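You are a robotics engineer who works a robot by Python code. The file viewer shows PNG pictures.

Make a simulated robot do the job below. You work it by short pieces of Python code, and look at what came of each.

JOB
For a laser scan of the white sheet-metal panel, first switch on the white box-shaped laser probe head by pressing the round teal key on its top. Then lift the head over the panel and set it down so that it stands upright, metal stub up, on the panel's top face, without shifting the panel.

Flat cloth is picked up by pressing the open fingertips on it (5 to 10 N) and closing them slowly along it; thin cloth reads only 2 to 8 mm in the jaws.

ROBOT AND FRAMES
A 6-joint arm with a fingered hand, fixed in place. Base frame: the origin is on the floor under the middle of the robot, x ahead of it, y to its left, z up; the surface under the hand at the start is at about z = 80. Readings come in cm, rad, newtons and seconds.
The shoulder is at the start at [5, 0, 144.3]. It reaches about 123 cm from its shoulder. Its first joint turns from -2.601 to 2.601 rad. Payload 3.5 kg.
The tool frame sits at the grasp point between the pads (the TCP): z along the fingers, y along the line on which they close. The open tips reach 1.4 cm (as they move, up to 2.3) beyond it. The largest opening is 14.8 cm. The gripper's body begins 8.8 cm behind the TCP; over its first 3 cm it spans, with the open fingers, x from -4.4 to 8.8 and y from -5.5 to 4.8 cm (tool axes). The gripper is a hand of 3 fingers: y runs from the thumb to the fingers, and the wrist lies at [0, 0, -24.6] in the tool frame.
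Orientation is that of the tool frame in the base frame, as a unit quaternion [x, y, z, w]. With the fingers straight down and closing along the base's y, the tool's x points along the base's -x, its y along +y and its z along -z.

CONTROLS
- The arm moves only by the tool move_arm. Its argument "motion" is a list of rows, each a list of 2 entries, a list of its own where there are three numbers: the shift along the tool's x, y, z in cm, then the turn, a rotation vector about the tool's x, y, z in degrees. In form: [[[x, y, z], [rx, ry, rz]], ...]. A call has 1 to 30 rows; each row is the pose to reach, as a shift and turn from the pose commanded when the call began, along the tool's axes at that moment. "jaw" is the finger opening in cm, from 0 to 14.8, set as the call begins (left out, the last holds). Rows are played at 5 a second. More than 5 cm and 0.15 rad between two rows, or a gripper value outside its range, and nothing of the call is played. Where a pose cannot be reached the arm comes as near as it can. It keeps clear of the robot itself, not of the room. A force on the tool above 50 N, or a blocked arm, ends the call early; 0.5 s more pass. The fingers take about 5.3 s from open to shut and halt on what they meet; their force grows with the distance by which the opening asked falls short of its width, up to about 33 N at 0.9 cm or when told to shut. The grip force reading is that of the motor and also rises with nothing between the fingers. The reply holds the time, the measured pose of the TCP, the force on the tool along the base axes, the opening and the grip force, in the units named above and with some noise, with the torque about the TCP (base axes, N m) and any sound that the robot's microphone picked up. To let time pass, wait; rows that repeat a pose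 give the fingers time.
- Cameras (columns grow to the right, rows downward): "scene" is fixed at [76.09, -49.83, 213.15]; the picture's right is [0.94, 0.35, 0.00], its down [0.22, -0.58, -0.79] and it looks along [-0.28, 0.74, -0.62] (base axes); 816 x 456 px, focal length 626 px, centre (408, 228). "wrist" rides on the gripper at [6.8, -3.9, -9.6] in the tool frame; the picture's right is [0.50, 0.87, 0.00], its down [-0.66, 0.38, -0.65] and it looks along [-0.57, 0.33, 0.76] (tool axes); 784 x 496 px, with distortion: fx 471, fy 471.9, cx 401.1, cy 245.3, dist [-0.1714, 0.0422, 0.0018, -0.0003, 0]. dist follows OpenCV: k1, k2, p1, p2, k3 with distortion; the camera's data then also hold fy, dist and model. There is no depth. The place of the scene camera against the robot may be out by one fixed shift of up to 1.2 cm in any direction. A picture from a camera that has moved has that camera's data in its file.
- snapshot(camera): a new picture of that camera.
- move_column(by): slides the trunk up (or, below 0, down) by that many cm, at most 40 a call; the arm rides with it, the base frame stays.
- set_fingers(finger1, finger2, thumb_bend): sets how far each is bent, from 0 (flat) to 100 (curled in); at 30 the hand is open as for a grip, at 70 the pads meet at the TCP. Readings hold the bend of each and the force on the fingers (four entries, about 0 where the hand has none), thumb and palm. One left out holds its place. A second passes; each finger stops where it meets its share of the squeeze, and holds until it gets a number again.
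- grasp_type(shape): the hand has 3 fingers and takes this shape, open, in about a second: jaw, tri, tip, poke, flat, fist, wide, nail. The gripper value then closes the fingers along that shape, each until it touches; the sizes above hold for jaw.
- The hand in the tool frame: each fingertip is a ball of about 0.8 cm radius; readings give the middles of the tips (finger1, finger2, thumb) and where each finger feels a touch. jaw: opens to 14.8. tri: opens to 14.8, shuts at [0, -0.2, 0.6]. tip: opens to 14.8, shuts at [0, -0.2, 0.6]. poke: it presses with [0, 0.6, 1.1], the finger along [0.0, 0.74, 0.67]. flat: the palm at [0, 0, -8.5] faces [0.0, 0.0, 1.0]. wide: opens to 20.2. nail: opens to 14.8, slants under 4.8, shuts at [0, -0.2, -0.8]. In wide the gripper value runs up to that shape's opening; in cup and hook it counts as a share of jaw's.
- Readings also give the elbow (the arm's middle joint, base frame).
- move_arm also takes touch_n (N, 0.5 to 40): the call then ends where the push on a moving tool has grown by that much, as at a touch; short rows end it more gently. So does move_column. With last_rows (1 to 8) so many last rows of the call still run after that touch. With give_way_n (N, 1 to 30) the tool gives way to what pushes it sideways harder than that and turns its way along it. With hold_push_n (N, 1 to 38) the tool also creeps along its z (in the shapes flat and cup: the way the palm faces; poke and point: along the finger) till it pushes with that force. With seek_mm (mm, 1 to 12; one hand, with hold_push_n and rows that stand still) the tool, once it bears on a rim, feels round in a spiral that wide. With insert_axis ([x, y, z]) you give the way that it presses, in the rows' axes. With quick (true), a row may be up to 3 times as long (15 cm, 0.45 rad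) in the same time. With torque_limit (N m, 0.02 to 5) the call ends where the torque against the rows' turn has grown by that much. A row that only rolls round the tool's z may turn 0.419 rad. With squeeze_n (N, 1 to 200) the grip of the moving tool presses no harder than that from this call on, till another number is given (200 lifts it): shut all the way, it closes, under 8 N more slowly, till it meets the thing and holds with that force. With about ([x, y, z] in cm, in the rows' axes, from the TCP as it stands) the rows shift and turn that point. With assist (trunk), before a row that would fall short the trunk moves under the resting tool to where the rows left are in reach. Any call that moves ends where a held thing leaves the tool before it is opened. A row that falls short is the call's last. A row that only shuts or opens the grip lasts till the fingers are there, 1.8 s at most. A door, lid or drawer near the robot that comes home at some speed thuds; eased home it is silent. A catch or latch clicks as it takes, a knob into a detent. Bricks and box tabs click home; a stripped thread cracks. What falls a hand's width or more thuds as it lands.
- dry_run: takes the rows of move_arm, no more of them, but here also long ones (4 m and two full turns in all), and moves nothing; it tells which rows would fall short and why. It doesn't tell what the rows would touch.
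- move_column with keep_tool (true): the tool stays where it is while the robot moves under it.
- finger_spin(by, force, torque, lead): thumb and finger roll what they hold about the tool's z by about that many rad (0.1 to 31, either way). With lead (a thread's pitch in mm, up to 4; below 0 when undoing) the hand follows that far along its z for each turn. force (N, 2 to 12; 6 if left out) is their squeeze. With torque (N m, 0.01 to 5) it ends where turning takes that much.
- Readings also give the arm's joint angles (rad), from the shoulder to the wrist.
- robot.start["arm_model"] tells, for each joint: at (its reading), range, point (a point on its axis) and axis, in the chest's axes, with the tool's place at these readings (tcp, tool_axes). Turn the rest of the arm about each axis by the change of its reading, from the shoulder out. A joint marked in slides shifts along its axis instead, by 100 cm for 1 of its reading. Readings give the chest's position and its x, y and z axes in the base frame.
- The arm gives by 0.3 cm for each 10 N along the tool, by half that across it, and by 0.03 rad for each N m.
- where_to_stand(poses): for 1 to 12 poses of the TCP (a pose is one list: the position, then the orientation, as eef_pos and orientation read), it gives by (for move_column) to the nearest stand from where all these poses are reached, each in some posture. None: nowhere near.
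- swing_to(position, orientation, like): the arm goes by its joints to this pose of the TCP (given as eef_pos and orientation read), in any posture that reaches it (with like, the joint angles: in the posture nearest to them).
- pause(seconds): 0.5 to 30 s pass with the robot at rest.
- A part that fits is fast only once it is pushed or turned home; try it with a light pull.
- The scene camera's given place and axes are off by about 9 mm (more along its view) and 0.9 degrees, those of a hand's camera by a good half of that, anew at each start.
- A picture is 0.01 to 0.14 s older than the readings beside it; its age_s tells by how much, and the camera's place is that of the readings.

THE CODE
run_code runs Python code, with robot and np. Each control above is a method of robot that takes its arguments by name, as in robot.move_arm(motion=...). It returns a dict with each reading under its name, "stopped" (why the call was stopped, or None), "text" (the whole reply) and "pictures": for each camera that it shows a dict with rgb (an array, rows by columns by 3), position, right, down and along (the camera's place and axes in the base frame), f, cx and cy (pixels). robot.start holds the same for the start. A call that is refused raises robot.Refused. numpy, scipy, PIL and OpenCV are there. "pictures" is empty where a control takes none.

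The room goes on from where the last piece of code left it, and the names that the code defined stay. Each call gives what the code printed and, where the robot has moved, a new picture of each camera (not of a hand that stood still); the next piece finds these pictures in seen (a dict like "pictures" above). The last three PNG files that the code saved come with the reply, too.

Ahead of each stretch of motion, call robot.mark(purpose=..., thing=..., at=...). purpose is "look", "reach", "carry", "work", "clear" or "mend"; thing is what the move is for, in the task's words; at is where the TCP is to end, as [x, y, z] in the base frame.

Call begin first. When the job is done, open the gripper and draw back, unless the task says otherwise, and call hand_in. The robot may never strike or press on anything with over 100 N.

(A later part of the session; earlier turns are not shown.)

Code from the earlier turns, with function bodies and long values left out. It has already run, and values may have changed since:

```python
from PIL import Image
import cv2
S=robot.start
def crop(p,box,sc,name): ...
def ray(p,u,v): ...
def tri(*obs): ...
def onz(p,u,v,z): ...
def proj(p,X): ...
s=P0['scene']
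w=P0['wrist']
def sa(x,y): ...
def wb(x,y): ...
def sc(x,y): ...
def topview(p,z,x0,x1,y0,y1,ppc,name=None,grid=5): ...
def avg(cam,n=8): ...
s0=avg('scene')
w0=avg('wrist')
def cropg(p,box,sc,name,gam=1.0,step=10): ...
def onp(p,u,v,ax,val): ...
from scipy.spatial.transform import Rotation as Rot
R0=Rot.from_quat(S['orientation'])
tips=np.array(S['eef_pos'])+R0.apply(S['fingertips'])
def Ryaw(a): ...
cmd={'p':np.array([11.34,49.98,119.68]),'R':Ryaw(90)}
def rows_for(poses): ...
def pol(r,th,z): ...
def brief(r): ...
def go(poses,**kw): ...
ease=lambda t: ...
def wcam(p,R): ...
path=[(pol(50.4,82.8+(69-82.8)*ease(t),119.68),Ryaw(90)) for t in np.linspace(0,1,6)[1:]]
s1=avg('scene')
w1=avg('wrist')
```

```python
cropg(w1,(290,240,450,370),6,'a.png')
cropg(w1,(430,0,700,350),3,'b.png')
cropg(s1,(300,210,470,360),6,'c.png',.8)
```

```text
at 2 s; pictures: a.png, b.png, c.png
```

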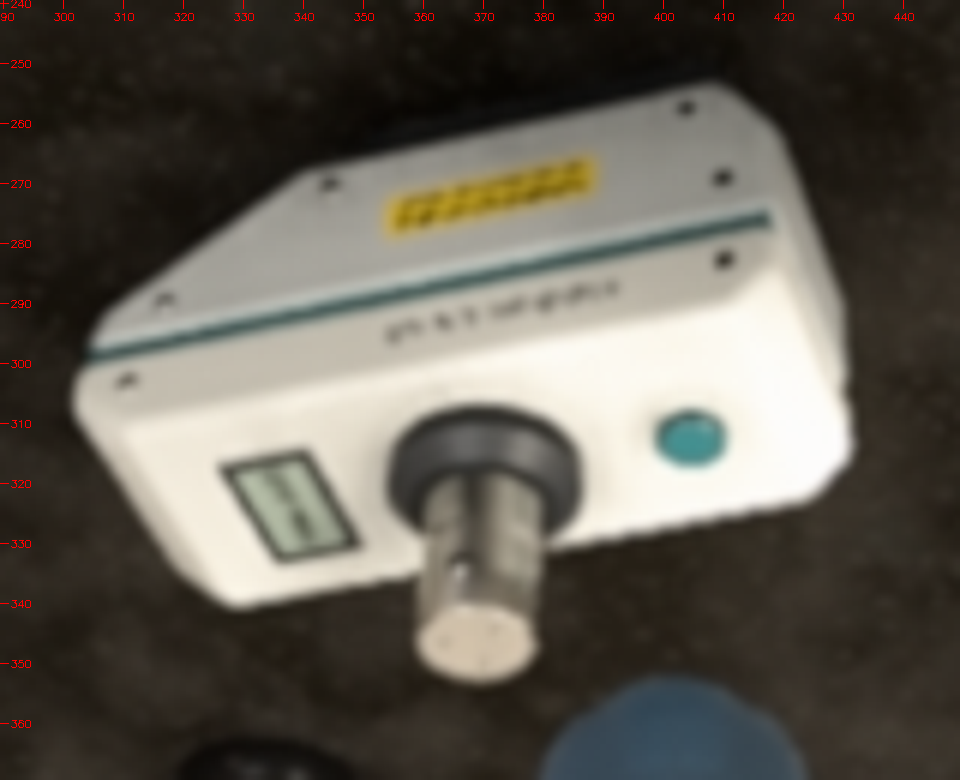

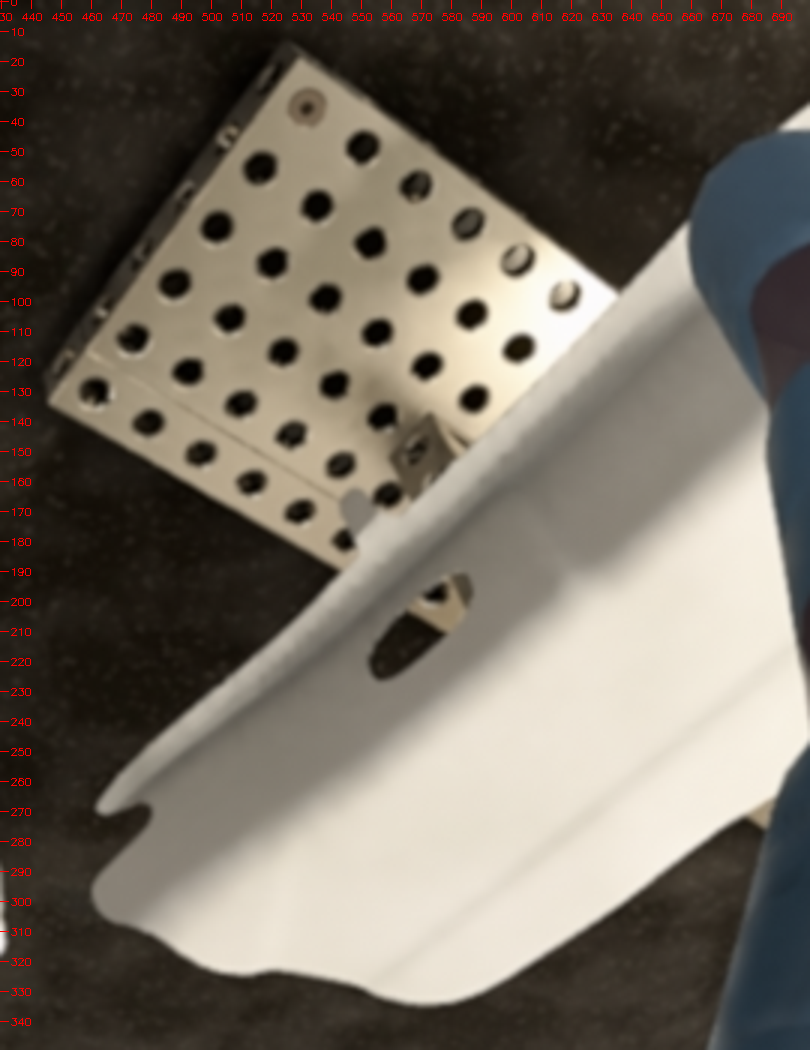

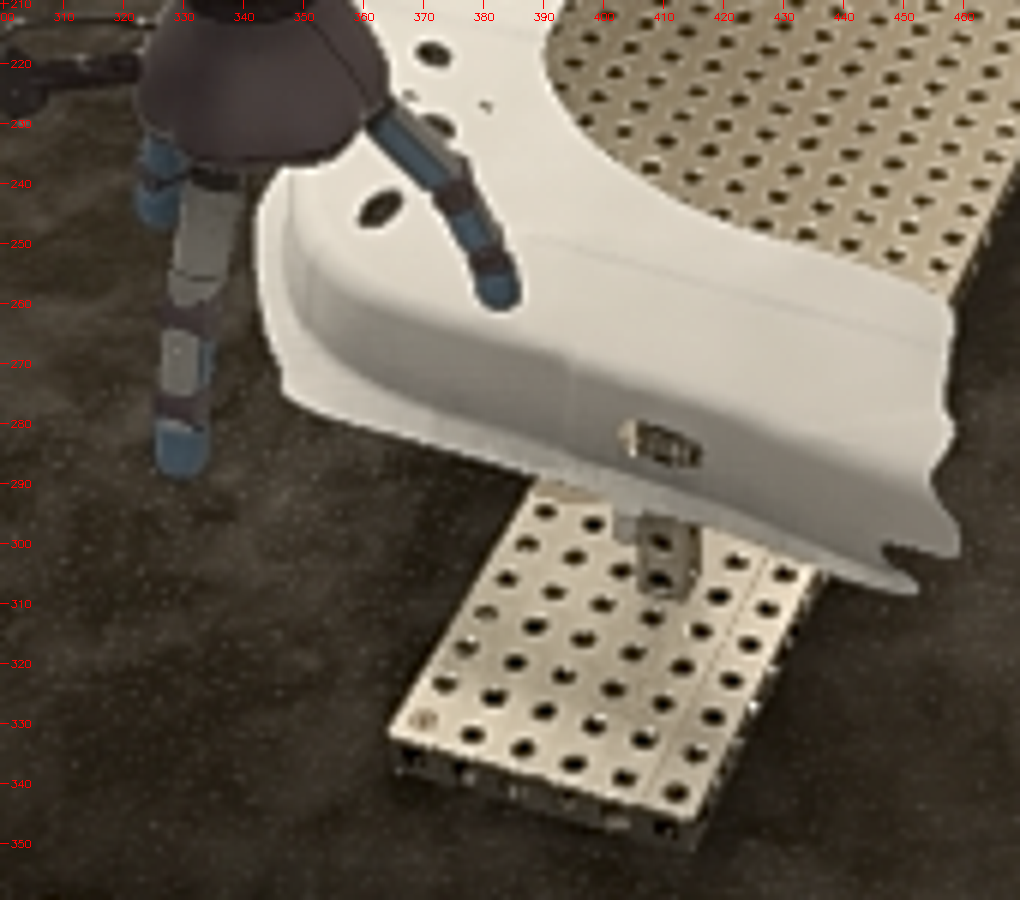

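```python
from scipy.optimize import least_squares
def C(box,scl): return lambda x,y:(box[0]+x/scl-.5,box[1]+y/scl-.5)
A=C((460,300),9);B=C((240,280),6);D=C((360,80),3);E=C((290,240),6);F=C((430,0),3);G=C((300,210),6);H=C((260,180),9)
def blob(p,uv,rad,bright=False):
    g=p['rgb'].astype(float).mean(2);u,v=uv
    for it in range(4):
        yy,xx=np.mgrid[:g.shape[0],:g.shape[1]];m=(xx-u)**2+(yy-v)**2<=rad**2
        val=g[m] if bright else -g[m];wt=np.clip(val-(val.min()+val.max())/2,0,None);wt=np.minimum(wt,wt.max()*.4)
        u,v=(xx[m]*wt).sum()/wt.sum(),(yy[m]*wt).sum()/wt.sum()
    return (u,v)
views={'s':s0,'w0':w0,'w1':w1}
obs={
'key':{'s':A(360,272),'w0':B(640,441),'w1':E(692,440)},
'stub':{'s':A(468,272),'w0':B(436,628),'w1':E(477,643)},
'lcd':{'s':A(541,498),'w0':B(290,490),'w1':E(291,507)},
'label':{'s':A(316,520),'w0':B(470,210),'w1':E(491,197)},
'ins':{'s':blob(s0,(490.5,421),7,True),'w0':blob(w0,(214,269),11,True),'w1':blob(w1,(256,223),12,True)},
'h00':{'s':G(423,718),'w0':D(254,101),'w1':F(307,107)},
'h50':{'s':G(676,793),'w0':D(83,346),'w1':F(95,392)},
'h30':{'s':G(574,764),'w0':D(148,254),'w1':F(175,284)},
'h10':{'s':G(472,735),'w0':D(217,154),'w1':F(261,168)},
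'h05':{'s':G(545,511),'w0':D(518,256),'w1':F(565,295)},
'h15':{'s':G(593,524),'w0':D(479,301),'w1':F(519,348)},
'h54':{'s':G(749,644),'w0':D(286,443),'w1':F(300,512)},
'ptip':{'s':G(917,591),'w0':D(80,729),'w1':F(97,810)},
'pnotch':{'s':G(882,545),'w0':D(117,730),'w1':F(150,806)},
'phole':{'s':G(380,208),'w0':D(901,395)},
'pside':{'s':G(660,445),'w0':D(335,592),'w1':F(421,626)},
'ball':{'s':blob(s0,(614.5,420),9,True),'w1':(180.5,401)},
}
def tool_from_cam(p):
    Rc=np.stack([p['right'],p['down'],p['along']],1);R=Rc@Rct.T
    return p['position']-R@pct,R
Rc0=np.stack([w['right'],w['down'],w['along']],1);Rct=R0.as_matrix().T@Rc0;pct=R0.inv().apply(w['position']-np.array(S['eef_pos']))
print(Rct,pct)
ft=np.array(S['fingertips'])
known=[]
for p,uvs in((w0,{1:H(727,535),2:H(255,762)}),(w1,{0:G(158,207),1:G(498,287),2:G(181,452)})):
    t,R=tool_from_cam(p)
    for i,uv in uvs.items(): known.append((t+R@ft[i],uv))
def adj(p,x):
    Rc=np.stack([p['right'],p['down'],p['along']],1);q=dict(p)
    U,_,Vt=np.linalg.svd(Rc);Rc=U@Vt
    q['position']=p['position']+Rc@x[:3];Rn=Rc@Rot.from_rotvec(np.radians(x[3:6])).as_matrix()
    q['right'],q['down'],q['along']=Rn.T;return q
extra=[]
def BA():
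    global xs,xw,PT,V
    names=list(obs);X0=np.concatenate([tri(*[(views[k],*uv) for k,uv in obs[n].items()])[0] for n in names])
    def res(x):
        Vv={k:adj(p,x[:6] if k=='s' else x[6:12]) for k,p in views.items()}
        r=[x[:3]/[.6,.6,1.0],x[3:6]/.6,x[6:9]/.3,x[9:12]/.35]
        for i,n in enumerate(names):
            for k,uv in obs[n].items(): r.append((proj(Vv[k],x[12+3*i:15+3*i])[0]-uv)/(.4 if k=='s' else .7))
        for X,uv in known: r.append((proj(Vv['s'],X)[0]-uv)/.7)
        for f in extra: r.append(np.atleast_1d(f(x,Vv,{n:x[12+3*i:15+3*i] for i,n in enumerate(names)})))
        return np.concatenate(r)
    o=least_squares(res,np.concatenate([np.zeros(12),X0]),loss='soft_l1')
    xs,xw=o.x[:6],o.x[6:12];PT={n:o.x[12+3*i:15+3*i] for i,n in enumerate(names)}
    V={k:adj(p,xs if k=='s' else xw) for k,p in views.items()}
    sd=np.sqrt(np.diag(np.linalg.inv(o.jac.T@o.jac)))
    print('rms',np.sqrt((o.fun**2).mean()),'xs',xs.round(2),'xw',xw.round(2))
    for i,n in enumerate(names): print(n,PT[n].round(2),sd[12+3*i:15+3*i].round(2),[round(float(np.linalg.norm(proj(V[k],PT[n])[0]-uv)),1) for k,uv in obs[n].items()])
BA()
def quill(s,zt):
    f=onz(s,270,239,zt);ft_=onp(s,269,229,0,f[0]);c=onz(s,234,267,ft_[2]);cb=onp(s,474,70,1,c[1]);cf=onp(s,459,90,0,cb[0]);cl=onp(s,364,75,1,cf[1])
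    print('carriage',cf,cl,'tip',onp(s,417.5,184,0,(cf[0]+cl[0])/2))
quill(V['s'],PT['ins'][2])
```

```text
[[ 0.4980666  -0.65585629 -0.56735087]
 [ 0.86719787  0.37748904  0.32486595]
 [ 0.0011     -0.6537      0.7567    ]] [ 6.85786629 -3.92629213 -9.69      ]
rms 1.9652871806130459 xs [-0.06 -0.17  2.34  0.41 -0.52  0.19] xw [ 0.07  0.   -0.22 -0.1   0.18 -0.06]
key [56.4  67.26 89.04] [0.27 0.39 0.44] [0.2, 0.1, 0.2]
stub [59.92 64.08 93.43] [0.28 0.38 0.43] [0.2, 0.3, 0.1]
lcd [63.25 60.83 88.74] [0.29 0.39 0.46] [0.0, 0.2, 0.1]
label [56.79 62.27 83.69] [0.28 0.39 0.46] [0.2, 0.0, 0.3]
ins [60.29 45.87 79.43] [0.29 0.37 0.49] [0.0, 0.1, 0.1]
h00 [21.28 61.43 81.96] [0.24 0.33 0.38] [0.1, 0.2, 0.3]
h50 [33.92 61.38 81.83] [0.24 0.35 0.41] [0.2, 0.2, 0.3]
h30 [28.88 61.46 81.75] [0.24 0.34 0.39] [0.2, 0.1, 0.1]
h10 [23.82 61.44 81.82] [0.25 0.34 0.39] [0.4, 0.1, 0.3]
h05 [21.49 74.23 81.64] [0.31 0.45 0.57] [5.9, 0.1, 1.0]
h15 [24.07 74.38 81.41] [0.32 0.46 0.59] [5.9, 0.3, 0.8]
h54 [33.94 71.4  81.9 ] [0.26 0.39 0.44] [0.4, 0.2, 0.4]
ptip [43.34 66.71 92.98] [0.23 0.35 0.38] [0.1, 0.1, 0.2]
pnotch [41.37 67.4  94.21] [0.24 0.35 0.39] [1.0, 0.7, 0.3]
phole [13.04 77.07 98.51] [0.22 0.36 0.36] [0.3, 0.2]
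pside [30.19 69.47 95.26] [0.22 0.33 0.35] [0.3, 0.3, 0.1]
ball [87.4  45.67 93.59] [0.39 0.41 0.53] [0.1, 0.2]
carriage [ 44.66  59.09 159.22] [ 24.78  59.09 159.28] tip [ 34.72  63.21 132.76]
at 2 s; pictures: none, as the robot has not moved
```

```python
obs['h05']['s']=G(527,544);obs['h15']['s']=G(574,557)
from scipy.interpolate import CubicSpline
def smooth_path(wps,n,z):
    # wps: (r,th,yaw)
    P=np.array([[*pol(r_,t_,z)[:2],y_] for r_,t_,y_ in wps])
    d=np.r_[0,np.cumsum(np.linalg.norm(np.diff(P[:,:2],axis=0),axis=1))]
    cs=CubicSpline(d,P,bc_type='natural')
    t=np.linspace(0,1,n+1);v=np.minimum(1,np.minimum(t[:-1]+.5/n,1-t[:-1]-.5/n)/.22);u=np.cumsum(v)/v.sum()
    return [(np.array([q[0],q[1],z]),Ryaw(q[2])) for q in cs(u*d[-1])]
path=smooth_path([(50.4,69,90),(51.5,59,76),(57,51.5,62),(68,49.5,52),(82,50.1,47)],16,119.68)
Q=np.array([34.7,63.2])
for p,R in path: print(p.round(1),round(np.linalg.norm(p[:2]-Q),1),round(np.linalg.norm((p+R.apply([6.8,-3.9,-9.6]))[:2]-Q),1))
d=robot.dry_run(motion=rows_for(path))['text'];print(d)
if d.startswith('every'):
    r=go(path);s2=avg('scene');w2=avg('wrist')
```

```text
[ 23.5  46.9 119.7] 19.8 27.0
[ 24.9  46.3 119.7] 19.6 26.5
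[ 27.1  45.4 119.7] 19.3 25.6
[ 30.4  44.4 119.7] 19.3 24.2
[ 33.9  43.8 119.7] 19.4 22.7
[ 37.4  43.9 119.7] 19.5 20.9
[ 40.7  44.7 119.7] 19.5 18.8
[ 43.7  46.3 119.7] 19.1 16.6
[ 46.3  48.6 119.7] 18.7 14.4
[ 48.7  51.2 119.7] 18.5 12.6
[ 50.9  53.9 119.7] 18.7 11.7
[ 53.1  56.6 119.7] 19.5 11.8
[ 55.1  59.4 119.7] 20.7 12.9
[ 56.5  61.3 119.7] 21.9 14.1
[ 57.3  62.5 119.7] 22.6 15.0
[ 57.6  62.9 119.7] 22.9 15.3
every row is in reach
fingertips at the last pose, as now bent (base frame): [[55.2, 70.7, 119.1], [65.6, 61.0, 119.1], [52.0, 56.9, 119.1]]
time: 4.6
eef_pos: [52.4, 55.53, 119.67]
orientation: [0.344, 0.939, 0.0, 0.0]
contact_force: [0.3, -0.3, -0.8]
moment: [-0.01, -0.01, 0.0]
gripper_width: 14.81
grasp_force: 0.1
shape: jaw
bend: [30.0, 30.0, 30.0]
finger forces: [0.1, 0.1, 0.0, 0.0, 0.0, 0.0]
fingertips: [[7.07, 4.15, 0.52], [-7.09, 4.03, 0.56], [-0.02, -8.2, 0.62]]
joint angles: [-0.864, 0.0, 0.145, 0.145, 0.0, -1.571, -0.003]
elbow: [46.06, 47.76, 144.23]
out of reach, approached as far as the arm can: row 12 (row 12: the arm can't take that pose from this posture; short by 1.1 cm and 0.0 rad)
joints allow a turn about the tool's z of: [2.967, -2.967]
trunk travel left (down, up): [-95.8, 1.2]
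chest position: [-0.05, -0.01, 144.23]
chest axes: [[1.0, 0.0, 0.0001], [0.0, 1.0, 0.0001], [-0.0001, -0.0001, 1.0]]
at 5 s; pictures: scene, wrist
```

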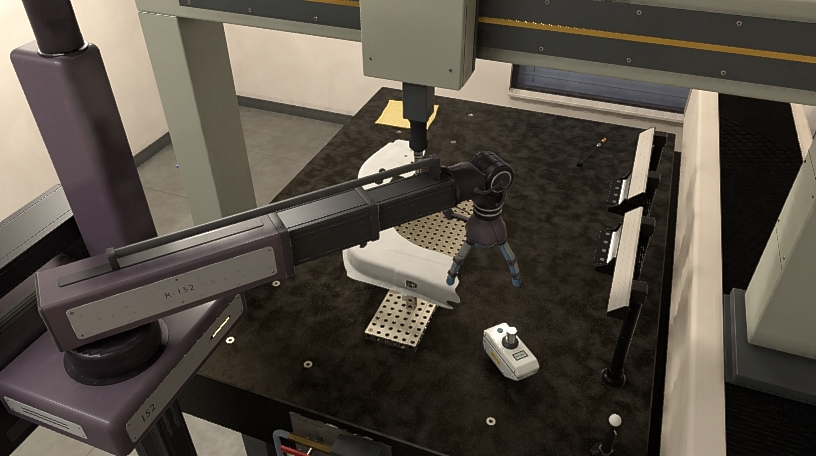

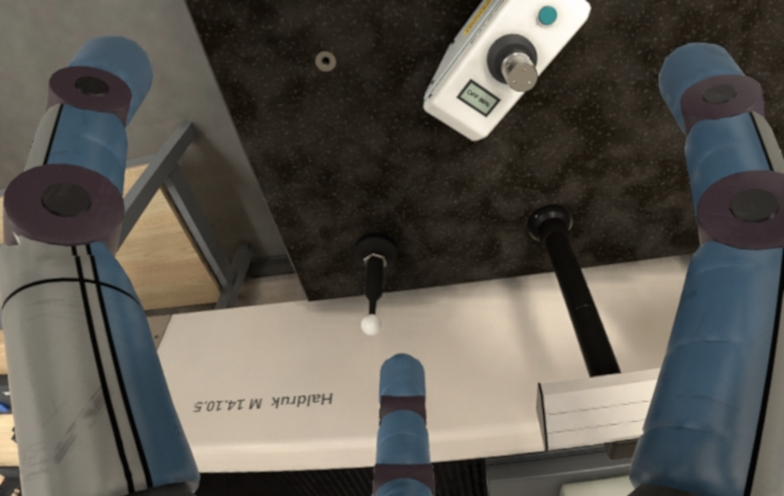

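```python
print(r['stopped'],[k for k in r])
cropg(w2,(410,0,610,150),6,'a.png')
cropg(s2,(430,190,540,300),8,'b.png',.7)
t,R=tool_from_cam(w2);print(t,Rot.from_matrix(R).as_quat(), np.degrees(np.arctan2(R[1,1],R[0,1])))
```

```text
None ['stopped', 'text', 'time', 'eef_pos', 'orientation', 'contact_force', 'moment', 'gripper_width', 'grasp_force', 'shape', 'bend', 'finger forces', 'fingertips', 'joint angles', 'elbow', 'out of reach, approached as far as the arm can', "joints allow a turn about the tool's z of", 'trunk travel left (down, up)', 'chest position', 'chest axes', 'pictures']
[ 52.50632867  55.65838527 119.58080828] [ 3.43581770e-01  9.39121819e-01  1.07496628e-03 -7.88598755e-04] 49.80796295531022
at 5 s; pictures: a.png, b.png
```

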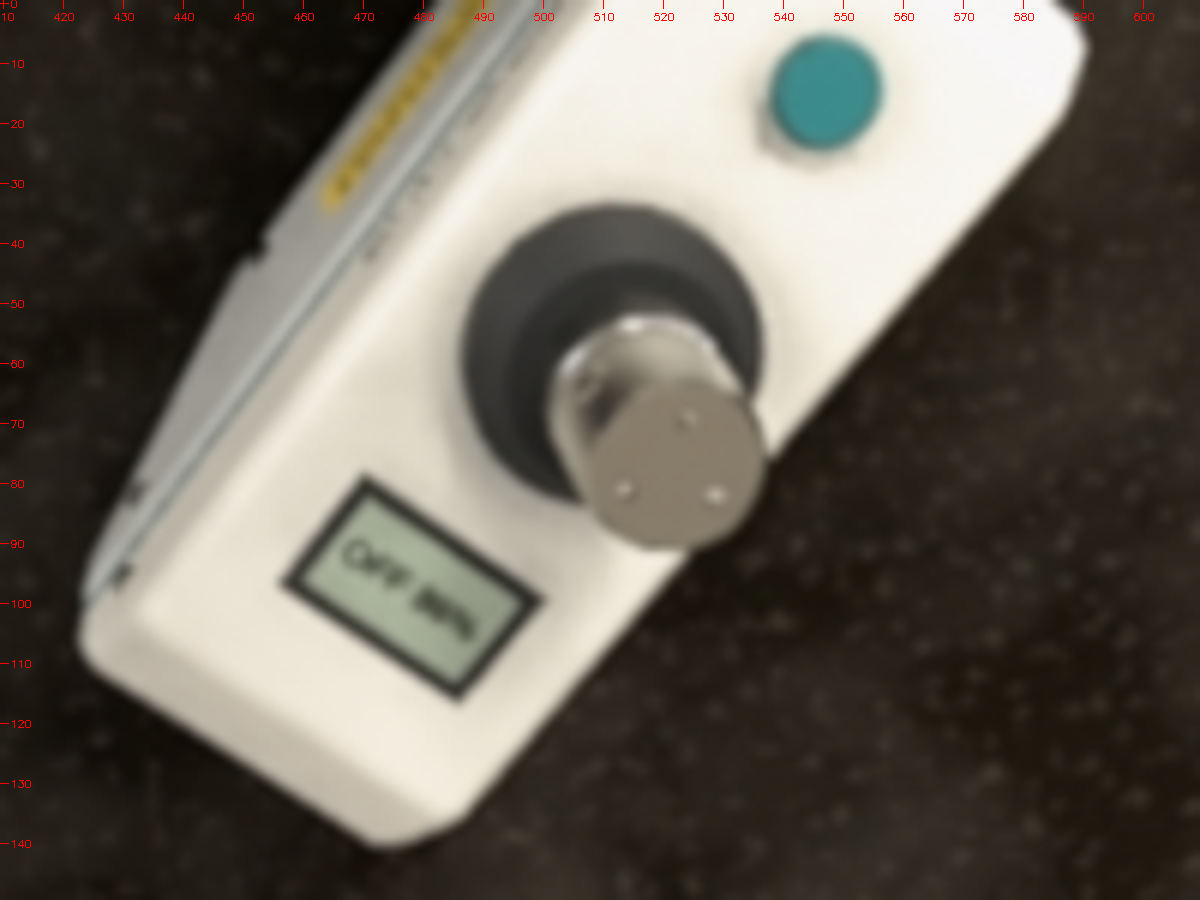

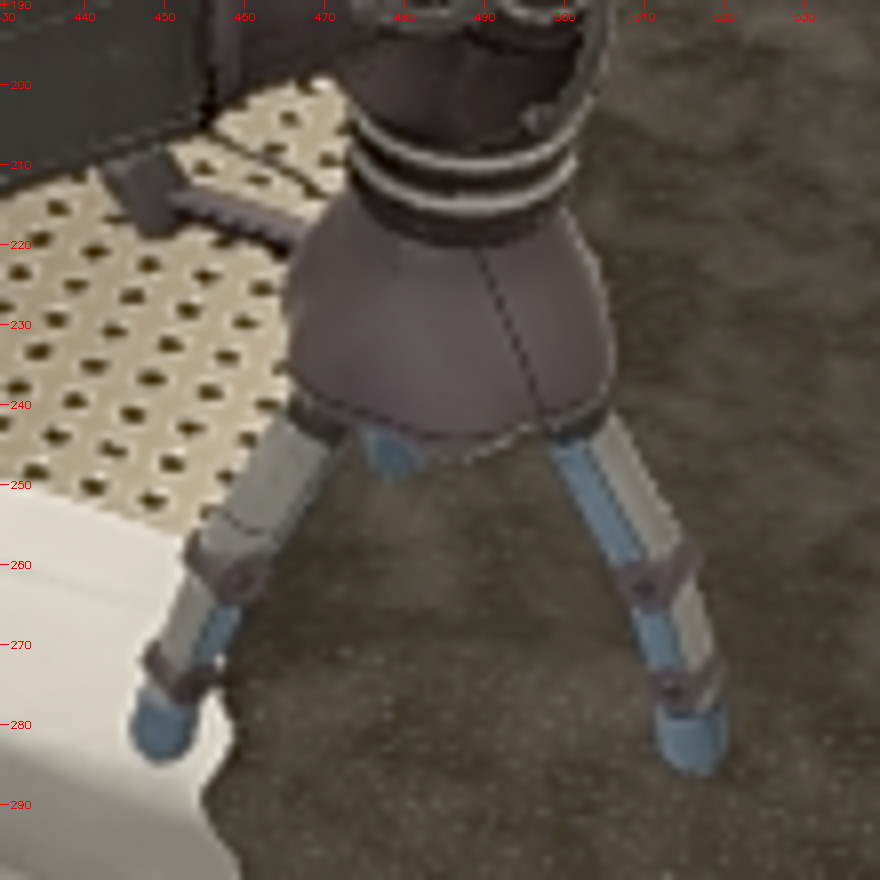

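```python
I=C((410,0),6);J=C((430,190),8)
views['w2']=w2
obs['key']['w2']=I(829,91);obs['stub']['w2']=I(673,464);obs['lcd']['w2']=I(412,588)
obs['ins']['w2']=blob(w2,(325.5,61),16,True);obs['ball']['w2']=(370.5,324.5)
obs['sc_tl']={'w0':B(141,377),'w1':E(127,381),'w2':I(121,577)}
obs['sc_ml']={'w0':B(180,300),'w1':E(166,300),'w2':I(133,497)}
obs['sc_bl']={'w0':B(333,190),'w1':E(330,184),'w2':I(256,251)}
obs['sc_br']={'w0':B(647,127),'w1':E(686,107),'s':A(227,447)}
obs['sc_mr']={'w0':B(670,200),'w1':E(723,177),'s':A(226,372)}
obs['sc_tr']={'w0':B(663,281),'w1':E(724,260),'s':A(228,316)}
t,R=tool_from_cam(w2)
for i,uv in {0:J(394,450),1:J(695,742),2:J(162,729)}.items(): known.append((t+R@ft[i],uv))
BA();quill(V['s'],PT['ins'][2])
q=robot.snapshot(camera='wrist');print(q['text'],[k for k in q])
a=topview(V['w2'],PT['lcd'][2],48,72,52,76,25,grid=2);b=topview(V['w1'],PT['lcd'][2],48,72,52,76,25,grid=2)
Image.fromarray(np.hstack([a,b])).save('a.png')
def planeview(p,O,ex,ey,u0,u1,v0,v1,ppc,grid=1):
    U,Vv=np.meshgrid(np.arange(u0,u1,1/ppc),np.arange(v1,v0,-1/ppc))
    uv=proj(p,np.array(O)+U.reshape(-1,1)*ex+Vv.reshape(-1,1)*ey).astype(np.float32)
    im=np.ascontiguousarray(cv2.remap(p['rgb'],uv[:,0].reshape(U.shape),uv[:,1].reshape(U.shape),cv2.INTER_CUBIC));ov=im.copy()
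    for x in range(int(np.ceil(u0)),int(u1),grid): cv2.line(ov,(int((x-u0)*ppc),0),(int((x-u0)*ppc),im.shape[0]),(0,255,255),1)
    for y in range(int(np.ceil(v0)),int(v1),grid): cv2.line(ov,(0,int((v1-y)*ppc)),(im.shape[1],int((v1-y)*ppc)),(0,255,255),1)
    im=cv2.addWeighted(im,.8,ov,.2,0)
    for x in range(int(np.ceil(u0)),int(u1),grid): cv2.putText(im,str(x),(int((x-u0)*ppc)+2,12),0,.4,(255,80,80),1)
    for y in range(int(np.ceil(v0)),int(v1),grid): cv2.putText(im,str(y),(2,int((v1-y)*ppc)-2),0,.4,(255,80,80),1)
    return im
eL=PT['sc_tr']-PT['sc_tl'];eL[2]=0;eL/=np.linalg.norm(eL);eN=np.array([eL[1],-eL[0],0]);print(eL,np.degrees(np.arctan2(eL[1],eL[0])))
for n in PT:
    if n[:3] in('sc_','key','lcd','lab'): print(n,((PT[n]-PT['stub'])@eL).round(2),((PT[n]-PT['stub'])@eN).round(2),PT[n][2].round(2))
O=PT['stub']*[1,1,0]+eN*((PT['label']-PT['stub'])@eN)
Image.fromarray(planeview(V['w1'],O,eL,np.array([0,0,1.]),-11,11,78,92,45)).save('b.png')
```

```text
rms 0.4872897922843495 xs [-0.82  0.25  2.57  0.6  -0.25 -0.03] xw [ 0.13  0.1   0.01 -0.02  0.59 -0.14]
key [56.41 67.93 88.74] [0.14 0.19 0.32] [0.3, 0.1, 0.2, 0.4]
stub [59.84 64.63 93.21] [0.13 0.18 0.3 ] [0.3, 0.2, 0.1, 0.3]
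lcd [63.23 61.48 88.45] [0.13 0.18 0.32] [0.0, 0.2, 0.3, 0.2]
label [56.77 62.89 83.4 ] [0.16 0.18 0.33] [0.1, 0.2, 0.2]
ins [60.32 46.51 79.07] [0.12 0.15 0.33] [0.3, 0.1, 0.3, 0.4]
h00 [21.22 61.88 81.73] [0.18 0.17 0.3 ] [0.2, 0.1, 0.2]
h50 [33.88 61.9  81.57] [0.17 0.17 0.3 ] [0.1, 0.2, 0.2]
h30 [28.83 61.94 81.51] [0.18 0.17 0.3 ] [0.0, 0.2, 0.2]
h10 [23.76 61.9  81.59] [0.18 0.17 0.29] [0.1, 0.2, 0.1]
h05 [21.29 74.6  81.53] [0.21 0.23 0.34] [0.1, 0.5, 0.6]
h15 [23.81 74.62 81.51] [0.21 0.22 0.34] [0.1, 0.4, 0.2]
h54 [33.88 71.98 81.61] [0.19 0.21 0.33] [0.1, 0.1, 0.1]
ptip [43.28 67.22 92.78] [0.15 0.18 0.28] [0.1, 0.2, 0.4]
pnotch [41.32 67.89 94.02] [0.17 0.19 0.3 ] [1.0, 0.6, 0.2]
phole [12.95 77.55 98.32] [0.19 0.25 0.31] [0.2, 0.2]
pside [30.13 69.92 95.09] [0.17 0.19 0.27] [0.2, 0.4, 0.2]
ball [87.4  46.37 93.15] [0.17 0.17 0.33] [0.1, 0.6, 0.8]
sc_tl [63.03 57.11 86.8 ] [0.16 0.17 0.36] [0.1, 0.1, 0.0]
sc_ml [62.68 57.52 84.4 ] [0.16 0.17 0.37] [0.1, 0.4, 0.3]
sc_bl [59.77 60.14 81.75] [0.16 0.18 0.37] [0.2, 0.2, 0.0]
sc_br [53.34 66.   81.9 ] [0.17 0.19 0.33] [0.2, 0.3, 0.1]
sc_mr [52.91 66.66 84.3 ] [0.17 0.19 0.32] [0.2, 0.1, 0.1]
sc_tr [52.85 66.6  86.87] [0.16 0.19 0.31] [0.2, 0.3, 0.2]
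carriage [ 44.23  59.5  158.98] [ 24.28  59.5  158.97] tip [ 34.25  64.12 132.16]
taken ['stopped', 'text', 'taken', 'pictures']
[-0.73154452  0.68179368  0.        ] 137.01603306237433
key 4.76 0.07 88.74
lcd -4.62 0.0 88.45
label 1.06 -3.37 83.4
sc_tl -7.46 -3.33 86.8
sc_ml -6.92 -3.27 84.4
sc_bl -3.01 -3.34 81.75
sc_br 5.7 -3.43 81.9
sc_mr 6.45 -3.24 84.3
sc_tr 6.46 -3.33 86.87
at 5 s; pictures: a.png, b.png
```

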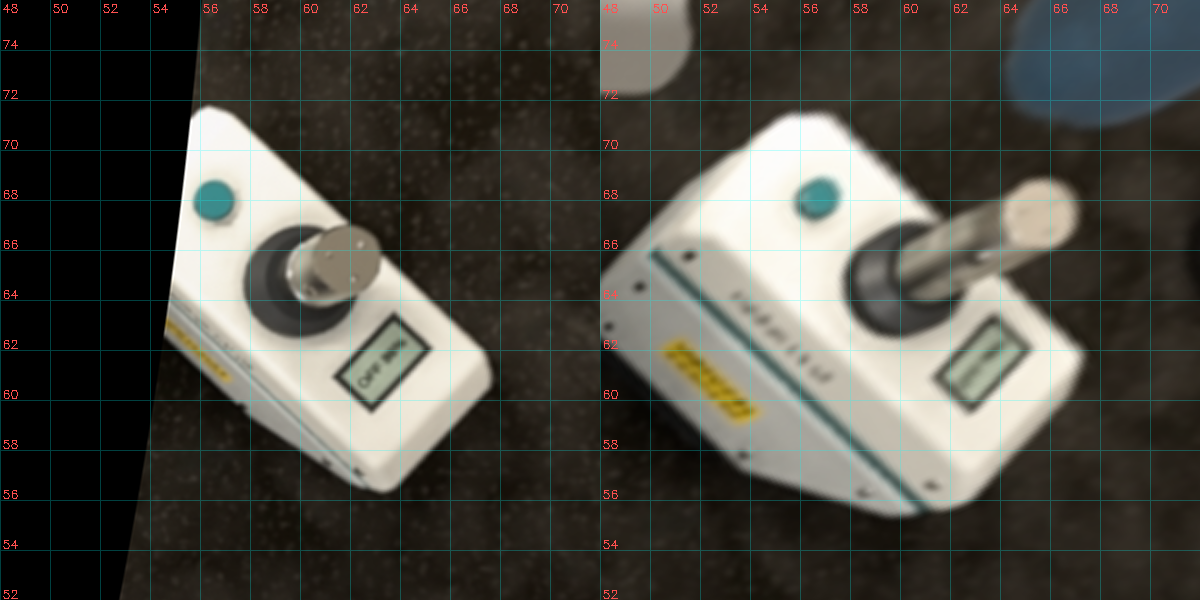

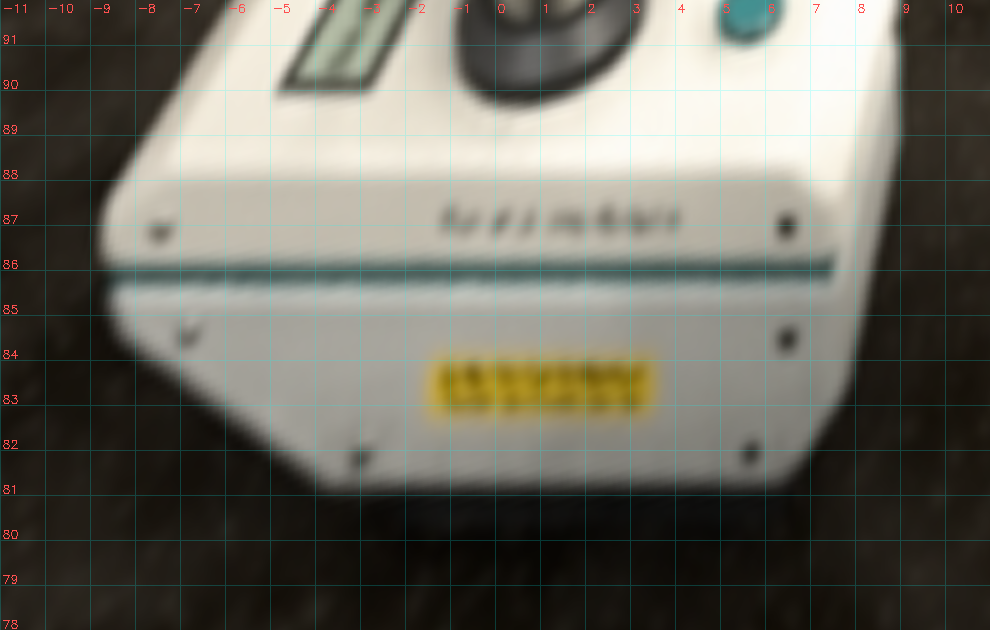

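```python
def bright(p,g=4):
    q=dict(p);q['rgb']=np.clip(p['rgb'].astype(float)*g,0,255).astype(np.uint8);return q
Z=np.array([0,0,1.])
Image.fromarray(np.vstack([planeview(bright(V[k]),O,eL,Z,-11,11,76,85,40) for k in('w0','w1','s')])).save('a.png')
a=topview(V['s'],98.3,5,48,62,92,22,grid=2);b=topview(V['w0'],98.3,5,48,62,92,22,grid=2)
def st(a,lo,hi): return np.clip((a.astype(float)-lo)/(hi-lo)*255,0,255).astype(np.uint8)
Image.fromarray(st(a,100,235)).save('b.png');Image.fromarray(st(b,130,250)).save('c.png')
```

```text
at 5 s; pictures: a.png, b.png, c.png
```

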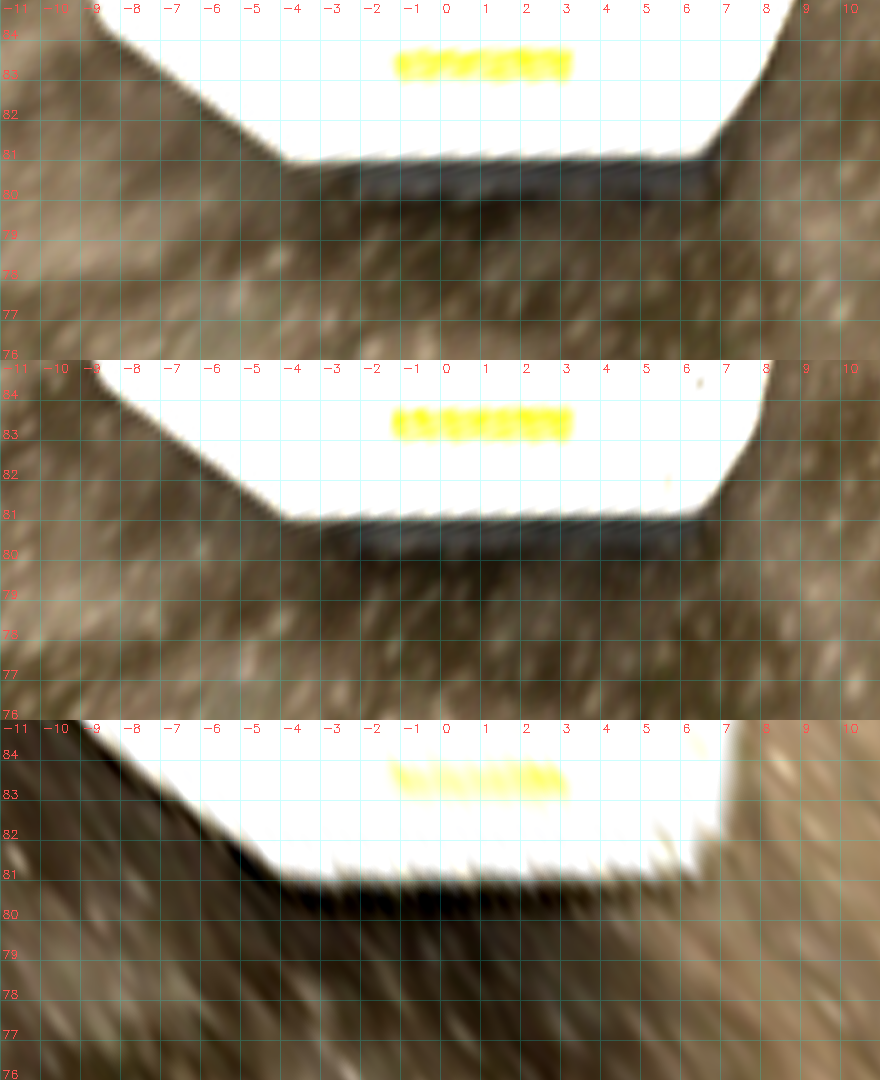

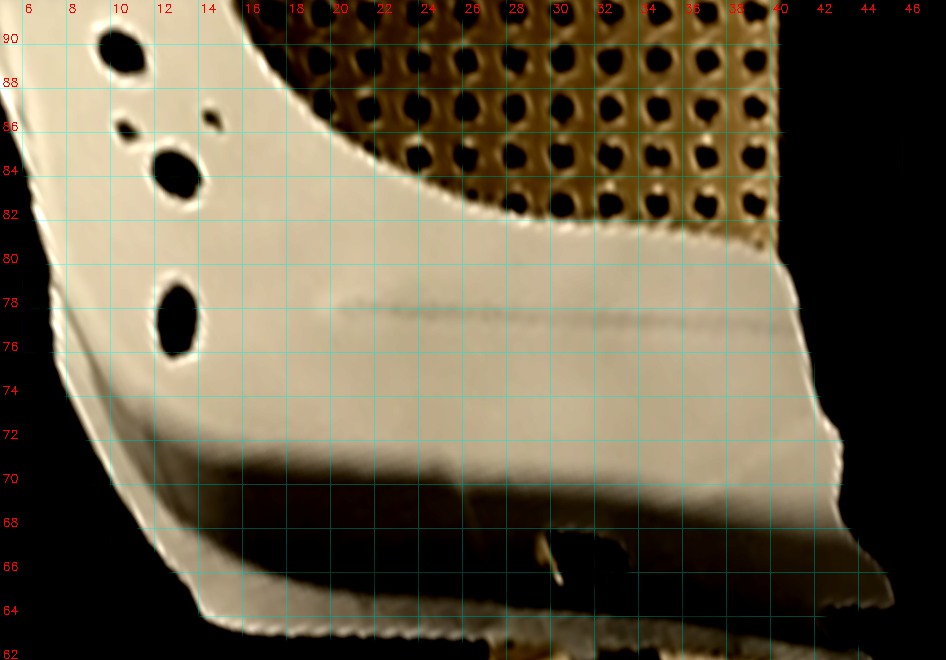

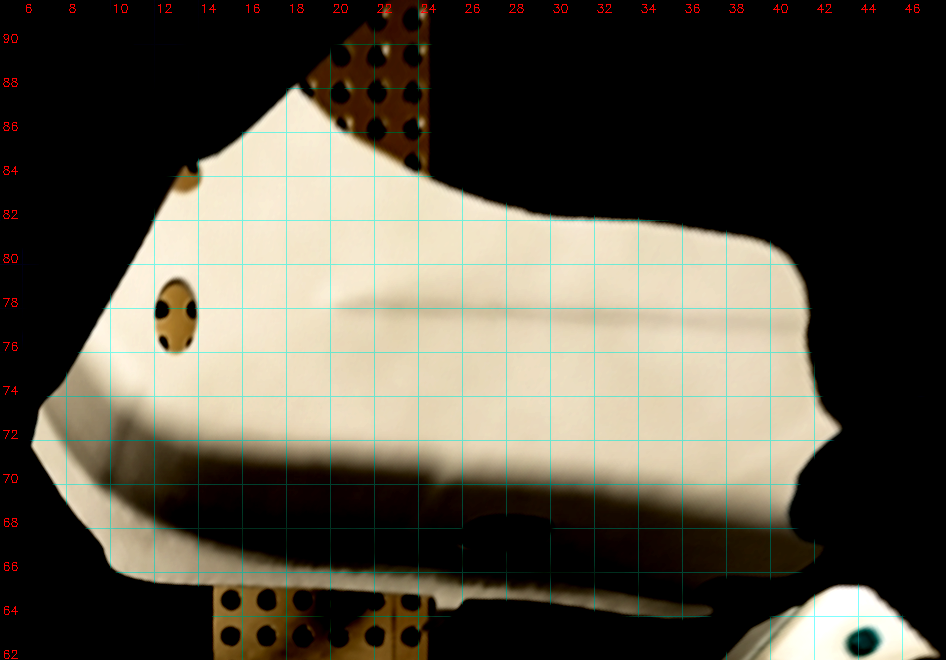

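```python
robot.mark(purpose='reach',thing='teal key of the laser probe head',at=[57.7,63.6,91.5])
r=robot.set_fingers(finger1=48,finger2=20);print(r['text'])
print(robot.dry_run(motion=[[[0,0,0],[0,0,0]]]))
```

```text
time: 5.9
eef_pos: [52.4, 55.55, 119.65]
orientation: [0.344, 0.939, 0.0, 0.0]
contact_force: [0.5, -1.3, 0.0]
mean force: [0.26, -0.24, -0.2]
moment: [-0.01, 0.0, -0.02]
gripper_width: 9.92
grasp_force: 0.0
shape: fingers
bend: [48.0, 20.0, 31.0]
finger forces: [0.0, 0.0, 0.0, 0.0, 0.1, 0.1]
fingertips: [[4.3, 2.43, 0.63], [-8.04, 4.68, 0.03], [-0.02, -8.2, 0.62]]
joint angles: [-0.864, 0.0, 0.145, 0.145, 0.0, -1.571, -0.003]
elbow: [45.9, 48.04, 144.19]
trunk travel left (down, up): [-95.8, 1.2]
chest position: [-0.04, 0.02, 144.23]
chest axes: [[1.0, 0.0, 0.0], [0.0, 1.0, -0.0001], [0.0, 0.0001, 1.0]]
{'stopped': None, 'text': 'every row is in reach\nfingertips at the last pose, as now bent (base frame): [[50.7, 60.3, 119.4], [61.6, 54.1, 120.0], [47.1, 49.5, 119.4]]', 'every row is in reach': '', 'fingertips at the last pose, as now bent (base frame)': [[50.7, 60.3, 119.4], [61.6, 54.1, 120.0], [47.1, 49.5, 119.4]], 'pictures': {}}
at 6 s; pictures: scene, wrist
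```

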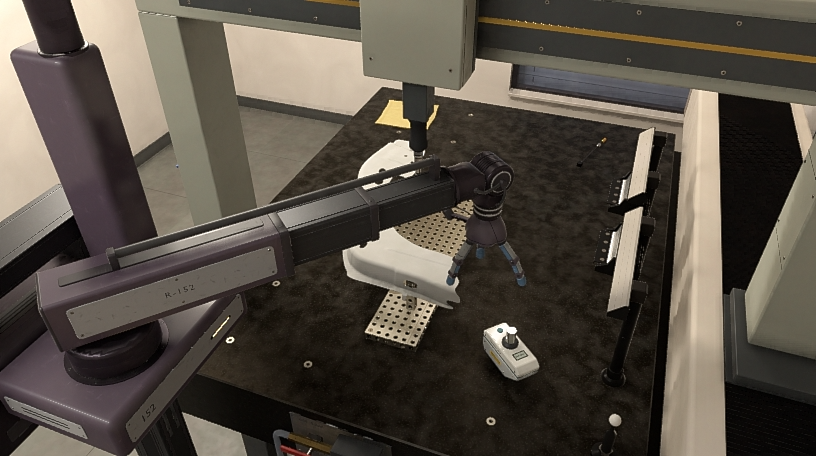

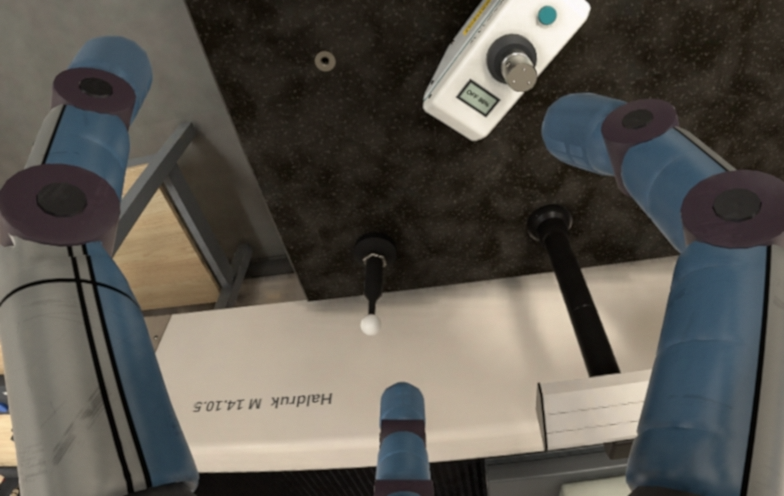

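```python
for dz in(-1,-.6,-.3,0,.3,.6,1): print(dz,robot.dry_run(motion=[[[0,0,dz],[0,0,0]]])['text'].replace('\n',' | '))
w2b=avg('wrist',4);print(tool_from_cam(w2b)[0],proj(adj(w2b,xw),tool_from_cam(w2b)[0]+np.array(r['fingertips'])@tool_from_cam(w2b)[1].T))
```

```text
-1 would fall short: row 1 (row 1: the arm can't take that pose from this posture; short by 1.1 cm and 0.0 rad; no clear posture reaches the last pose from here; with assist the robot looks for a place from which the rows are in reach) | fingertips at the last pose, as now bent (base frame): [[50.7, 60.3, 120.4], [61.6, 54.1, 121.0], [47.1, 49.5, 120.4]]
-0.6 would fall short: row 1 (row 1: the arm can't take that pose from this posture; short by 0.7 cm and 0.0 rad; no clear posture reaches the last pose from here; it does with the tool turned by [-0.192, 0.175, 0.0] rad about the base axes; with assist the robot looks for a place from which the rows are in reach) | fingertips at the last pose, as now bent (base frame): [[50.7, 60.3, 120.0], [61.6, 54.1, 120.6], [47.1, 49.5, 120.0]]
-0.3 would fall short: row 1 (row 1: the arm can't take that pose from this posture; short by 0.4 cm and 0.0 rad; no clear posture reaches the last pose from here; with assist the robot looks for a place from which the rows are in reach) | fingertips at the last pose, as now bent (base frame): [[50.7, 60.3, 119.7], [61.6, 54.1, 120.3], [47.1, 49.5, 119.7]]
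0 every row is in reach | fingertips at the last pose, as now bent (base frame): [[50.7, 60.3, 119.4], [61.6, 54.1, 120.0], [47.1, 49.5, 119.4]]
0.3 every row is in reach | fingertips at the last pose, as now bent (base frame): [[50.7, 60.3, 119.1], [61.6, 54.1, 119.7], [47.1, 49.5, 119.1]]
0.6 would fall short: row 1 (row 1: the arm can't take that pose from this posture; short by 0.5 cm and 0.0 rad; no clear posture reaches the last pose from here; with assist the robot looks for a place from which the rows are in reach) | fingertips at the last pose, as now bent (base frame): [[50.7, 60.3, 118.8], [61.6, 54.1, 119.4], [47.1, 49.5, 118.8]]
1 would fall short: row 1 (row 1: the arm can't take that pose from this posture; short by 0.9 cm and 0.0 rad; no clear posture reaches the last pose from here; with assist the robot looks for a place from which the rows are in reach) | fingertips at the last pose, as now bent (base frame): [[50.7, 60.3, 118.4], [61.6, 54.1, 119.0], [47.1, 49.5, 118.4]]
[ 52.51011382  55.66838426 119.57323706] [[562.09888201 134.21559911]
 [393.97109071 408.72064142]
 [ 95.08932836  80.63052067]]
at 6 s; pictures: scene, wrist
```

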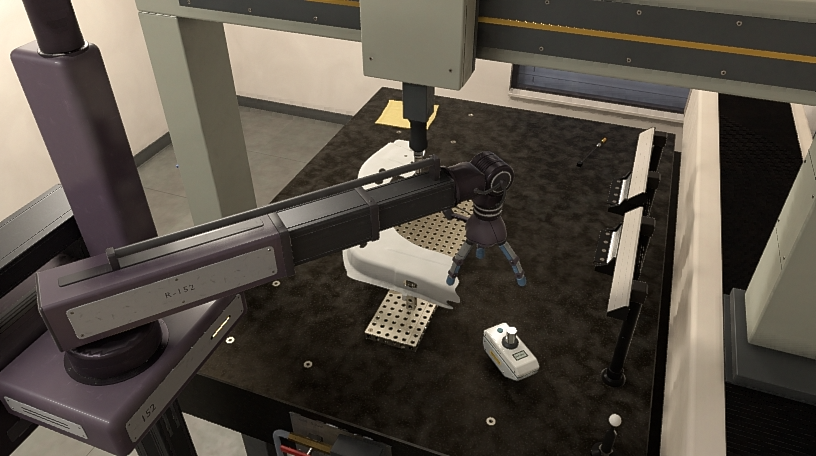

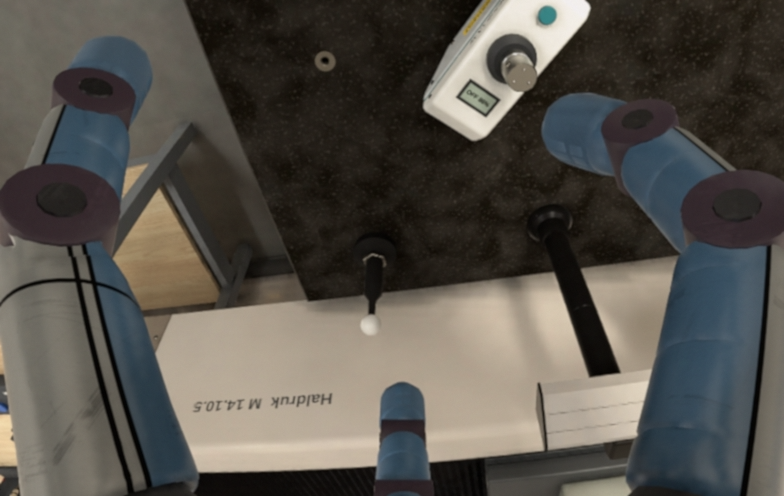

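```python
def ballpts(p,Cc,rad=.8):
    d=Cc-p['position'];L=np.linalg.norm(d);d/=L;a=np.cross(d,[.3,.5,.8]);a/=np.linalg.norm(a);b=np.cross(d,a)
    al=np.arcsin(rad/L);th=np.linspace(0,2*np.pi,40)
    return proj(p,p['position']+L*(np.cos(al)*d+np.sin(al)*(np.outer(np.cos(th),a)+np.outer(np.sin(th),b))))
def tipcrops(p,tips_,cs,name):
    t,R=tool_from_cam(p);out=[]
    for f,c in zip(tips_,cs):
        box=(c[0]-60,c[1]-60,c[0]+60,c[1]+60)
        im=np.array(Image.fromarray((255*(p['rgb']/255.)**.7).astype(np.uint8)).crop(box).resize((480,480),Image.BICUBIC))
        for cam,col in((p,(255,0,0)),(adj(p,xw),(0,255,0))):
            for u,v in ballpts(cam,t+R@np.array(f)): cv2.circle(im,(int((u+.5-box[0])*4),int((v+.5-box[1])*4)),1,col,-1)
        out.append(im)
    Image.fromarray(np.hstack(out)).save(name)
ftp=np.array(r['fingertips'])
tipcrops(w2,ft,[(697,82),(402,377),(111,77)],'a.png')
tipcrops(w2b,ftp,[(580,130),(402,404),(111,77)],'b.png')
```

```text
at 6 s; pictures: a.png, b.png
```

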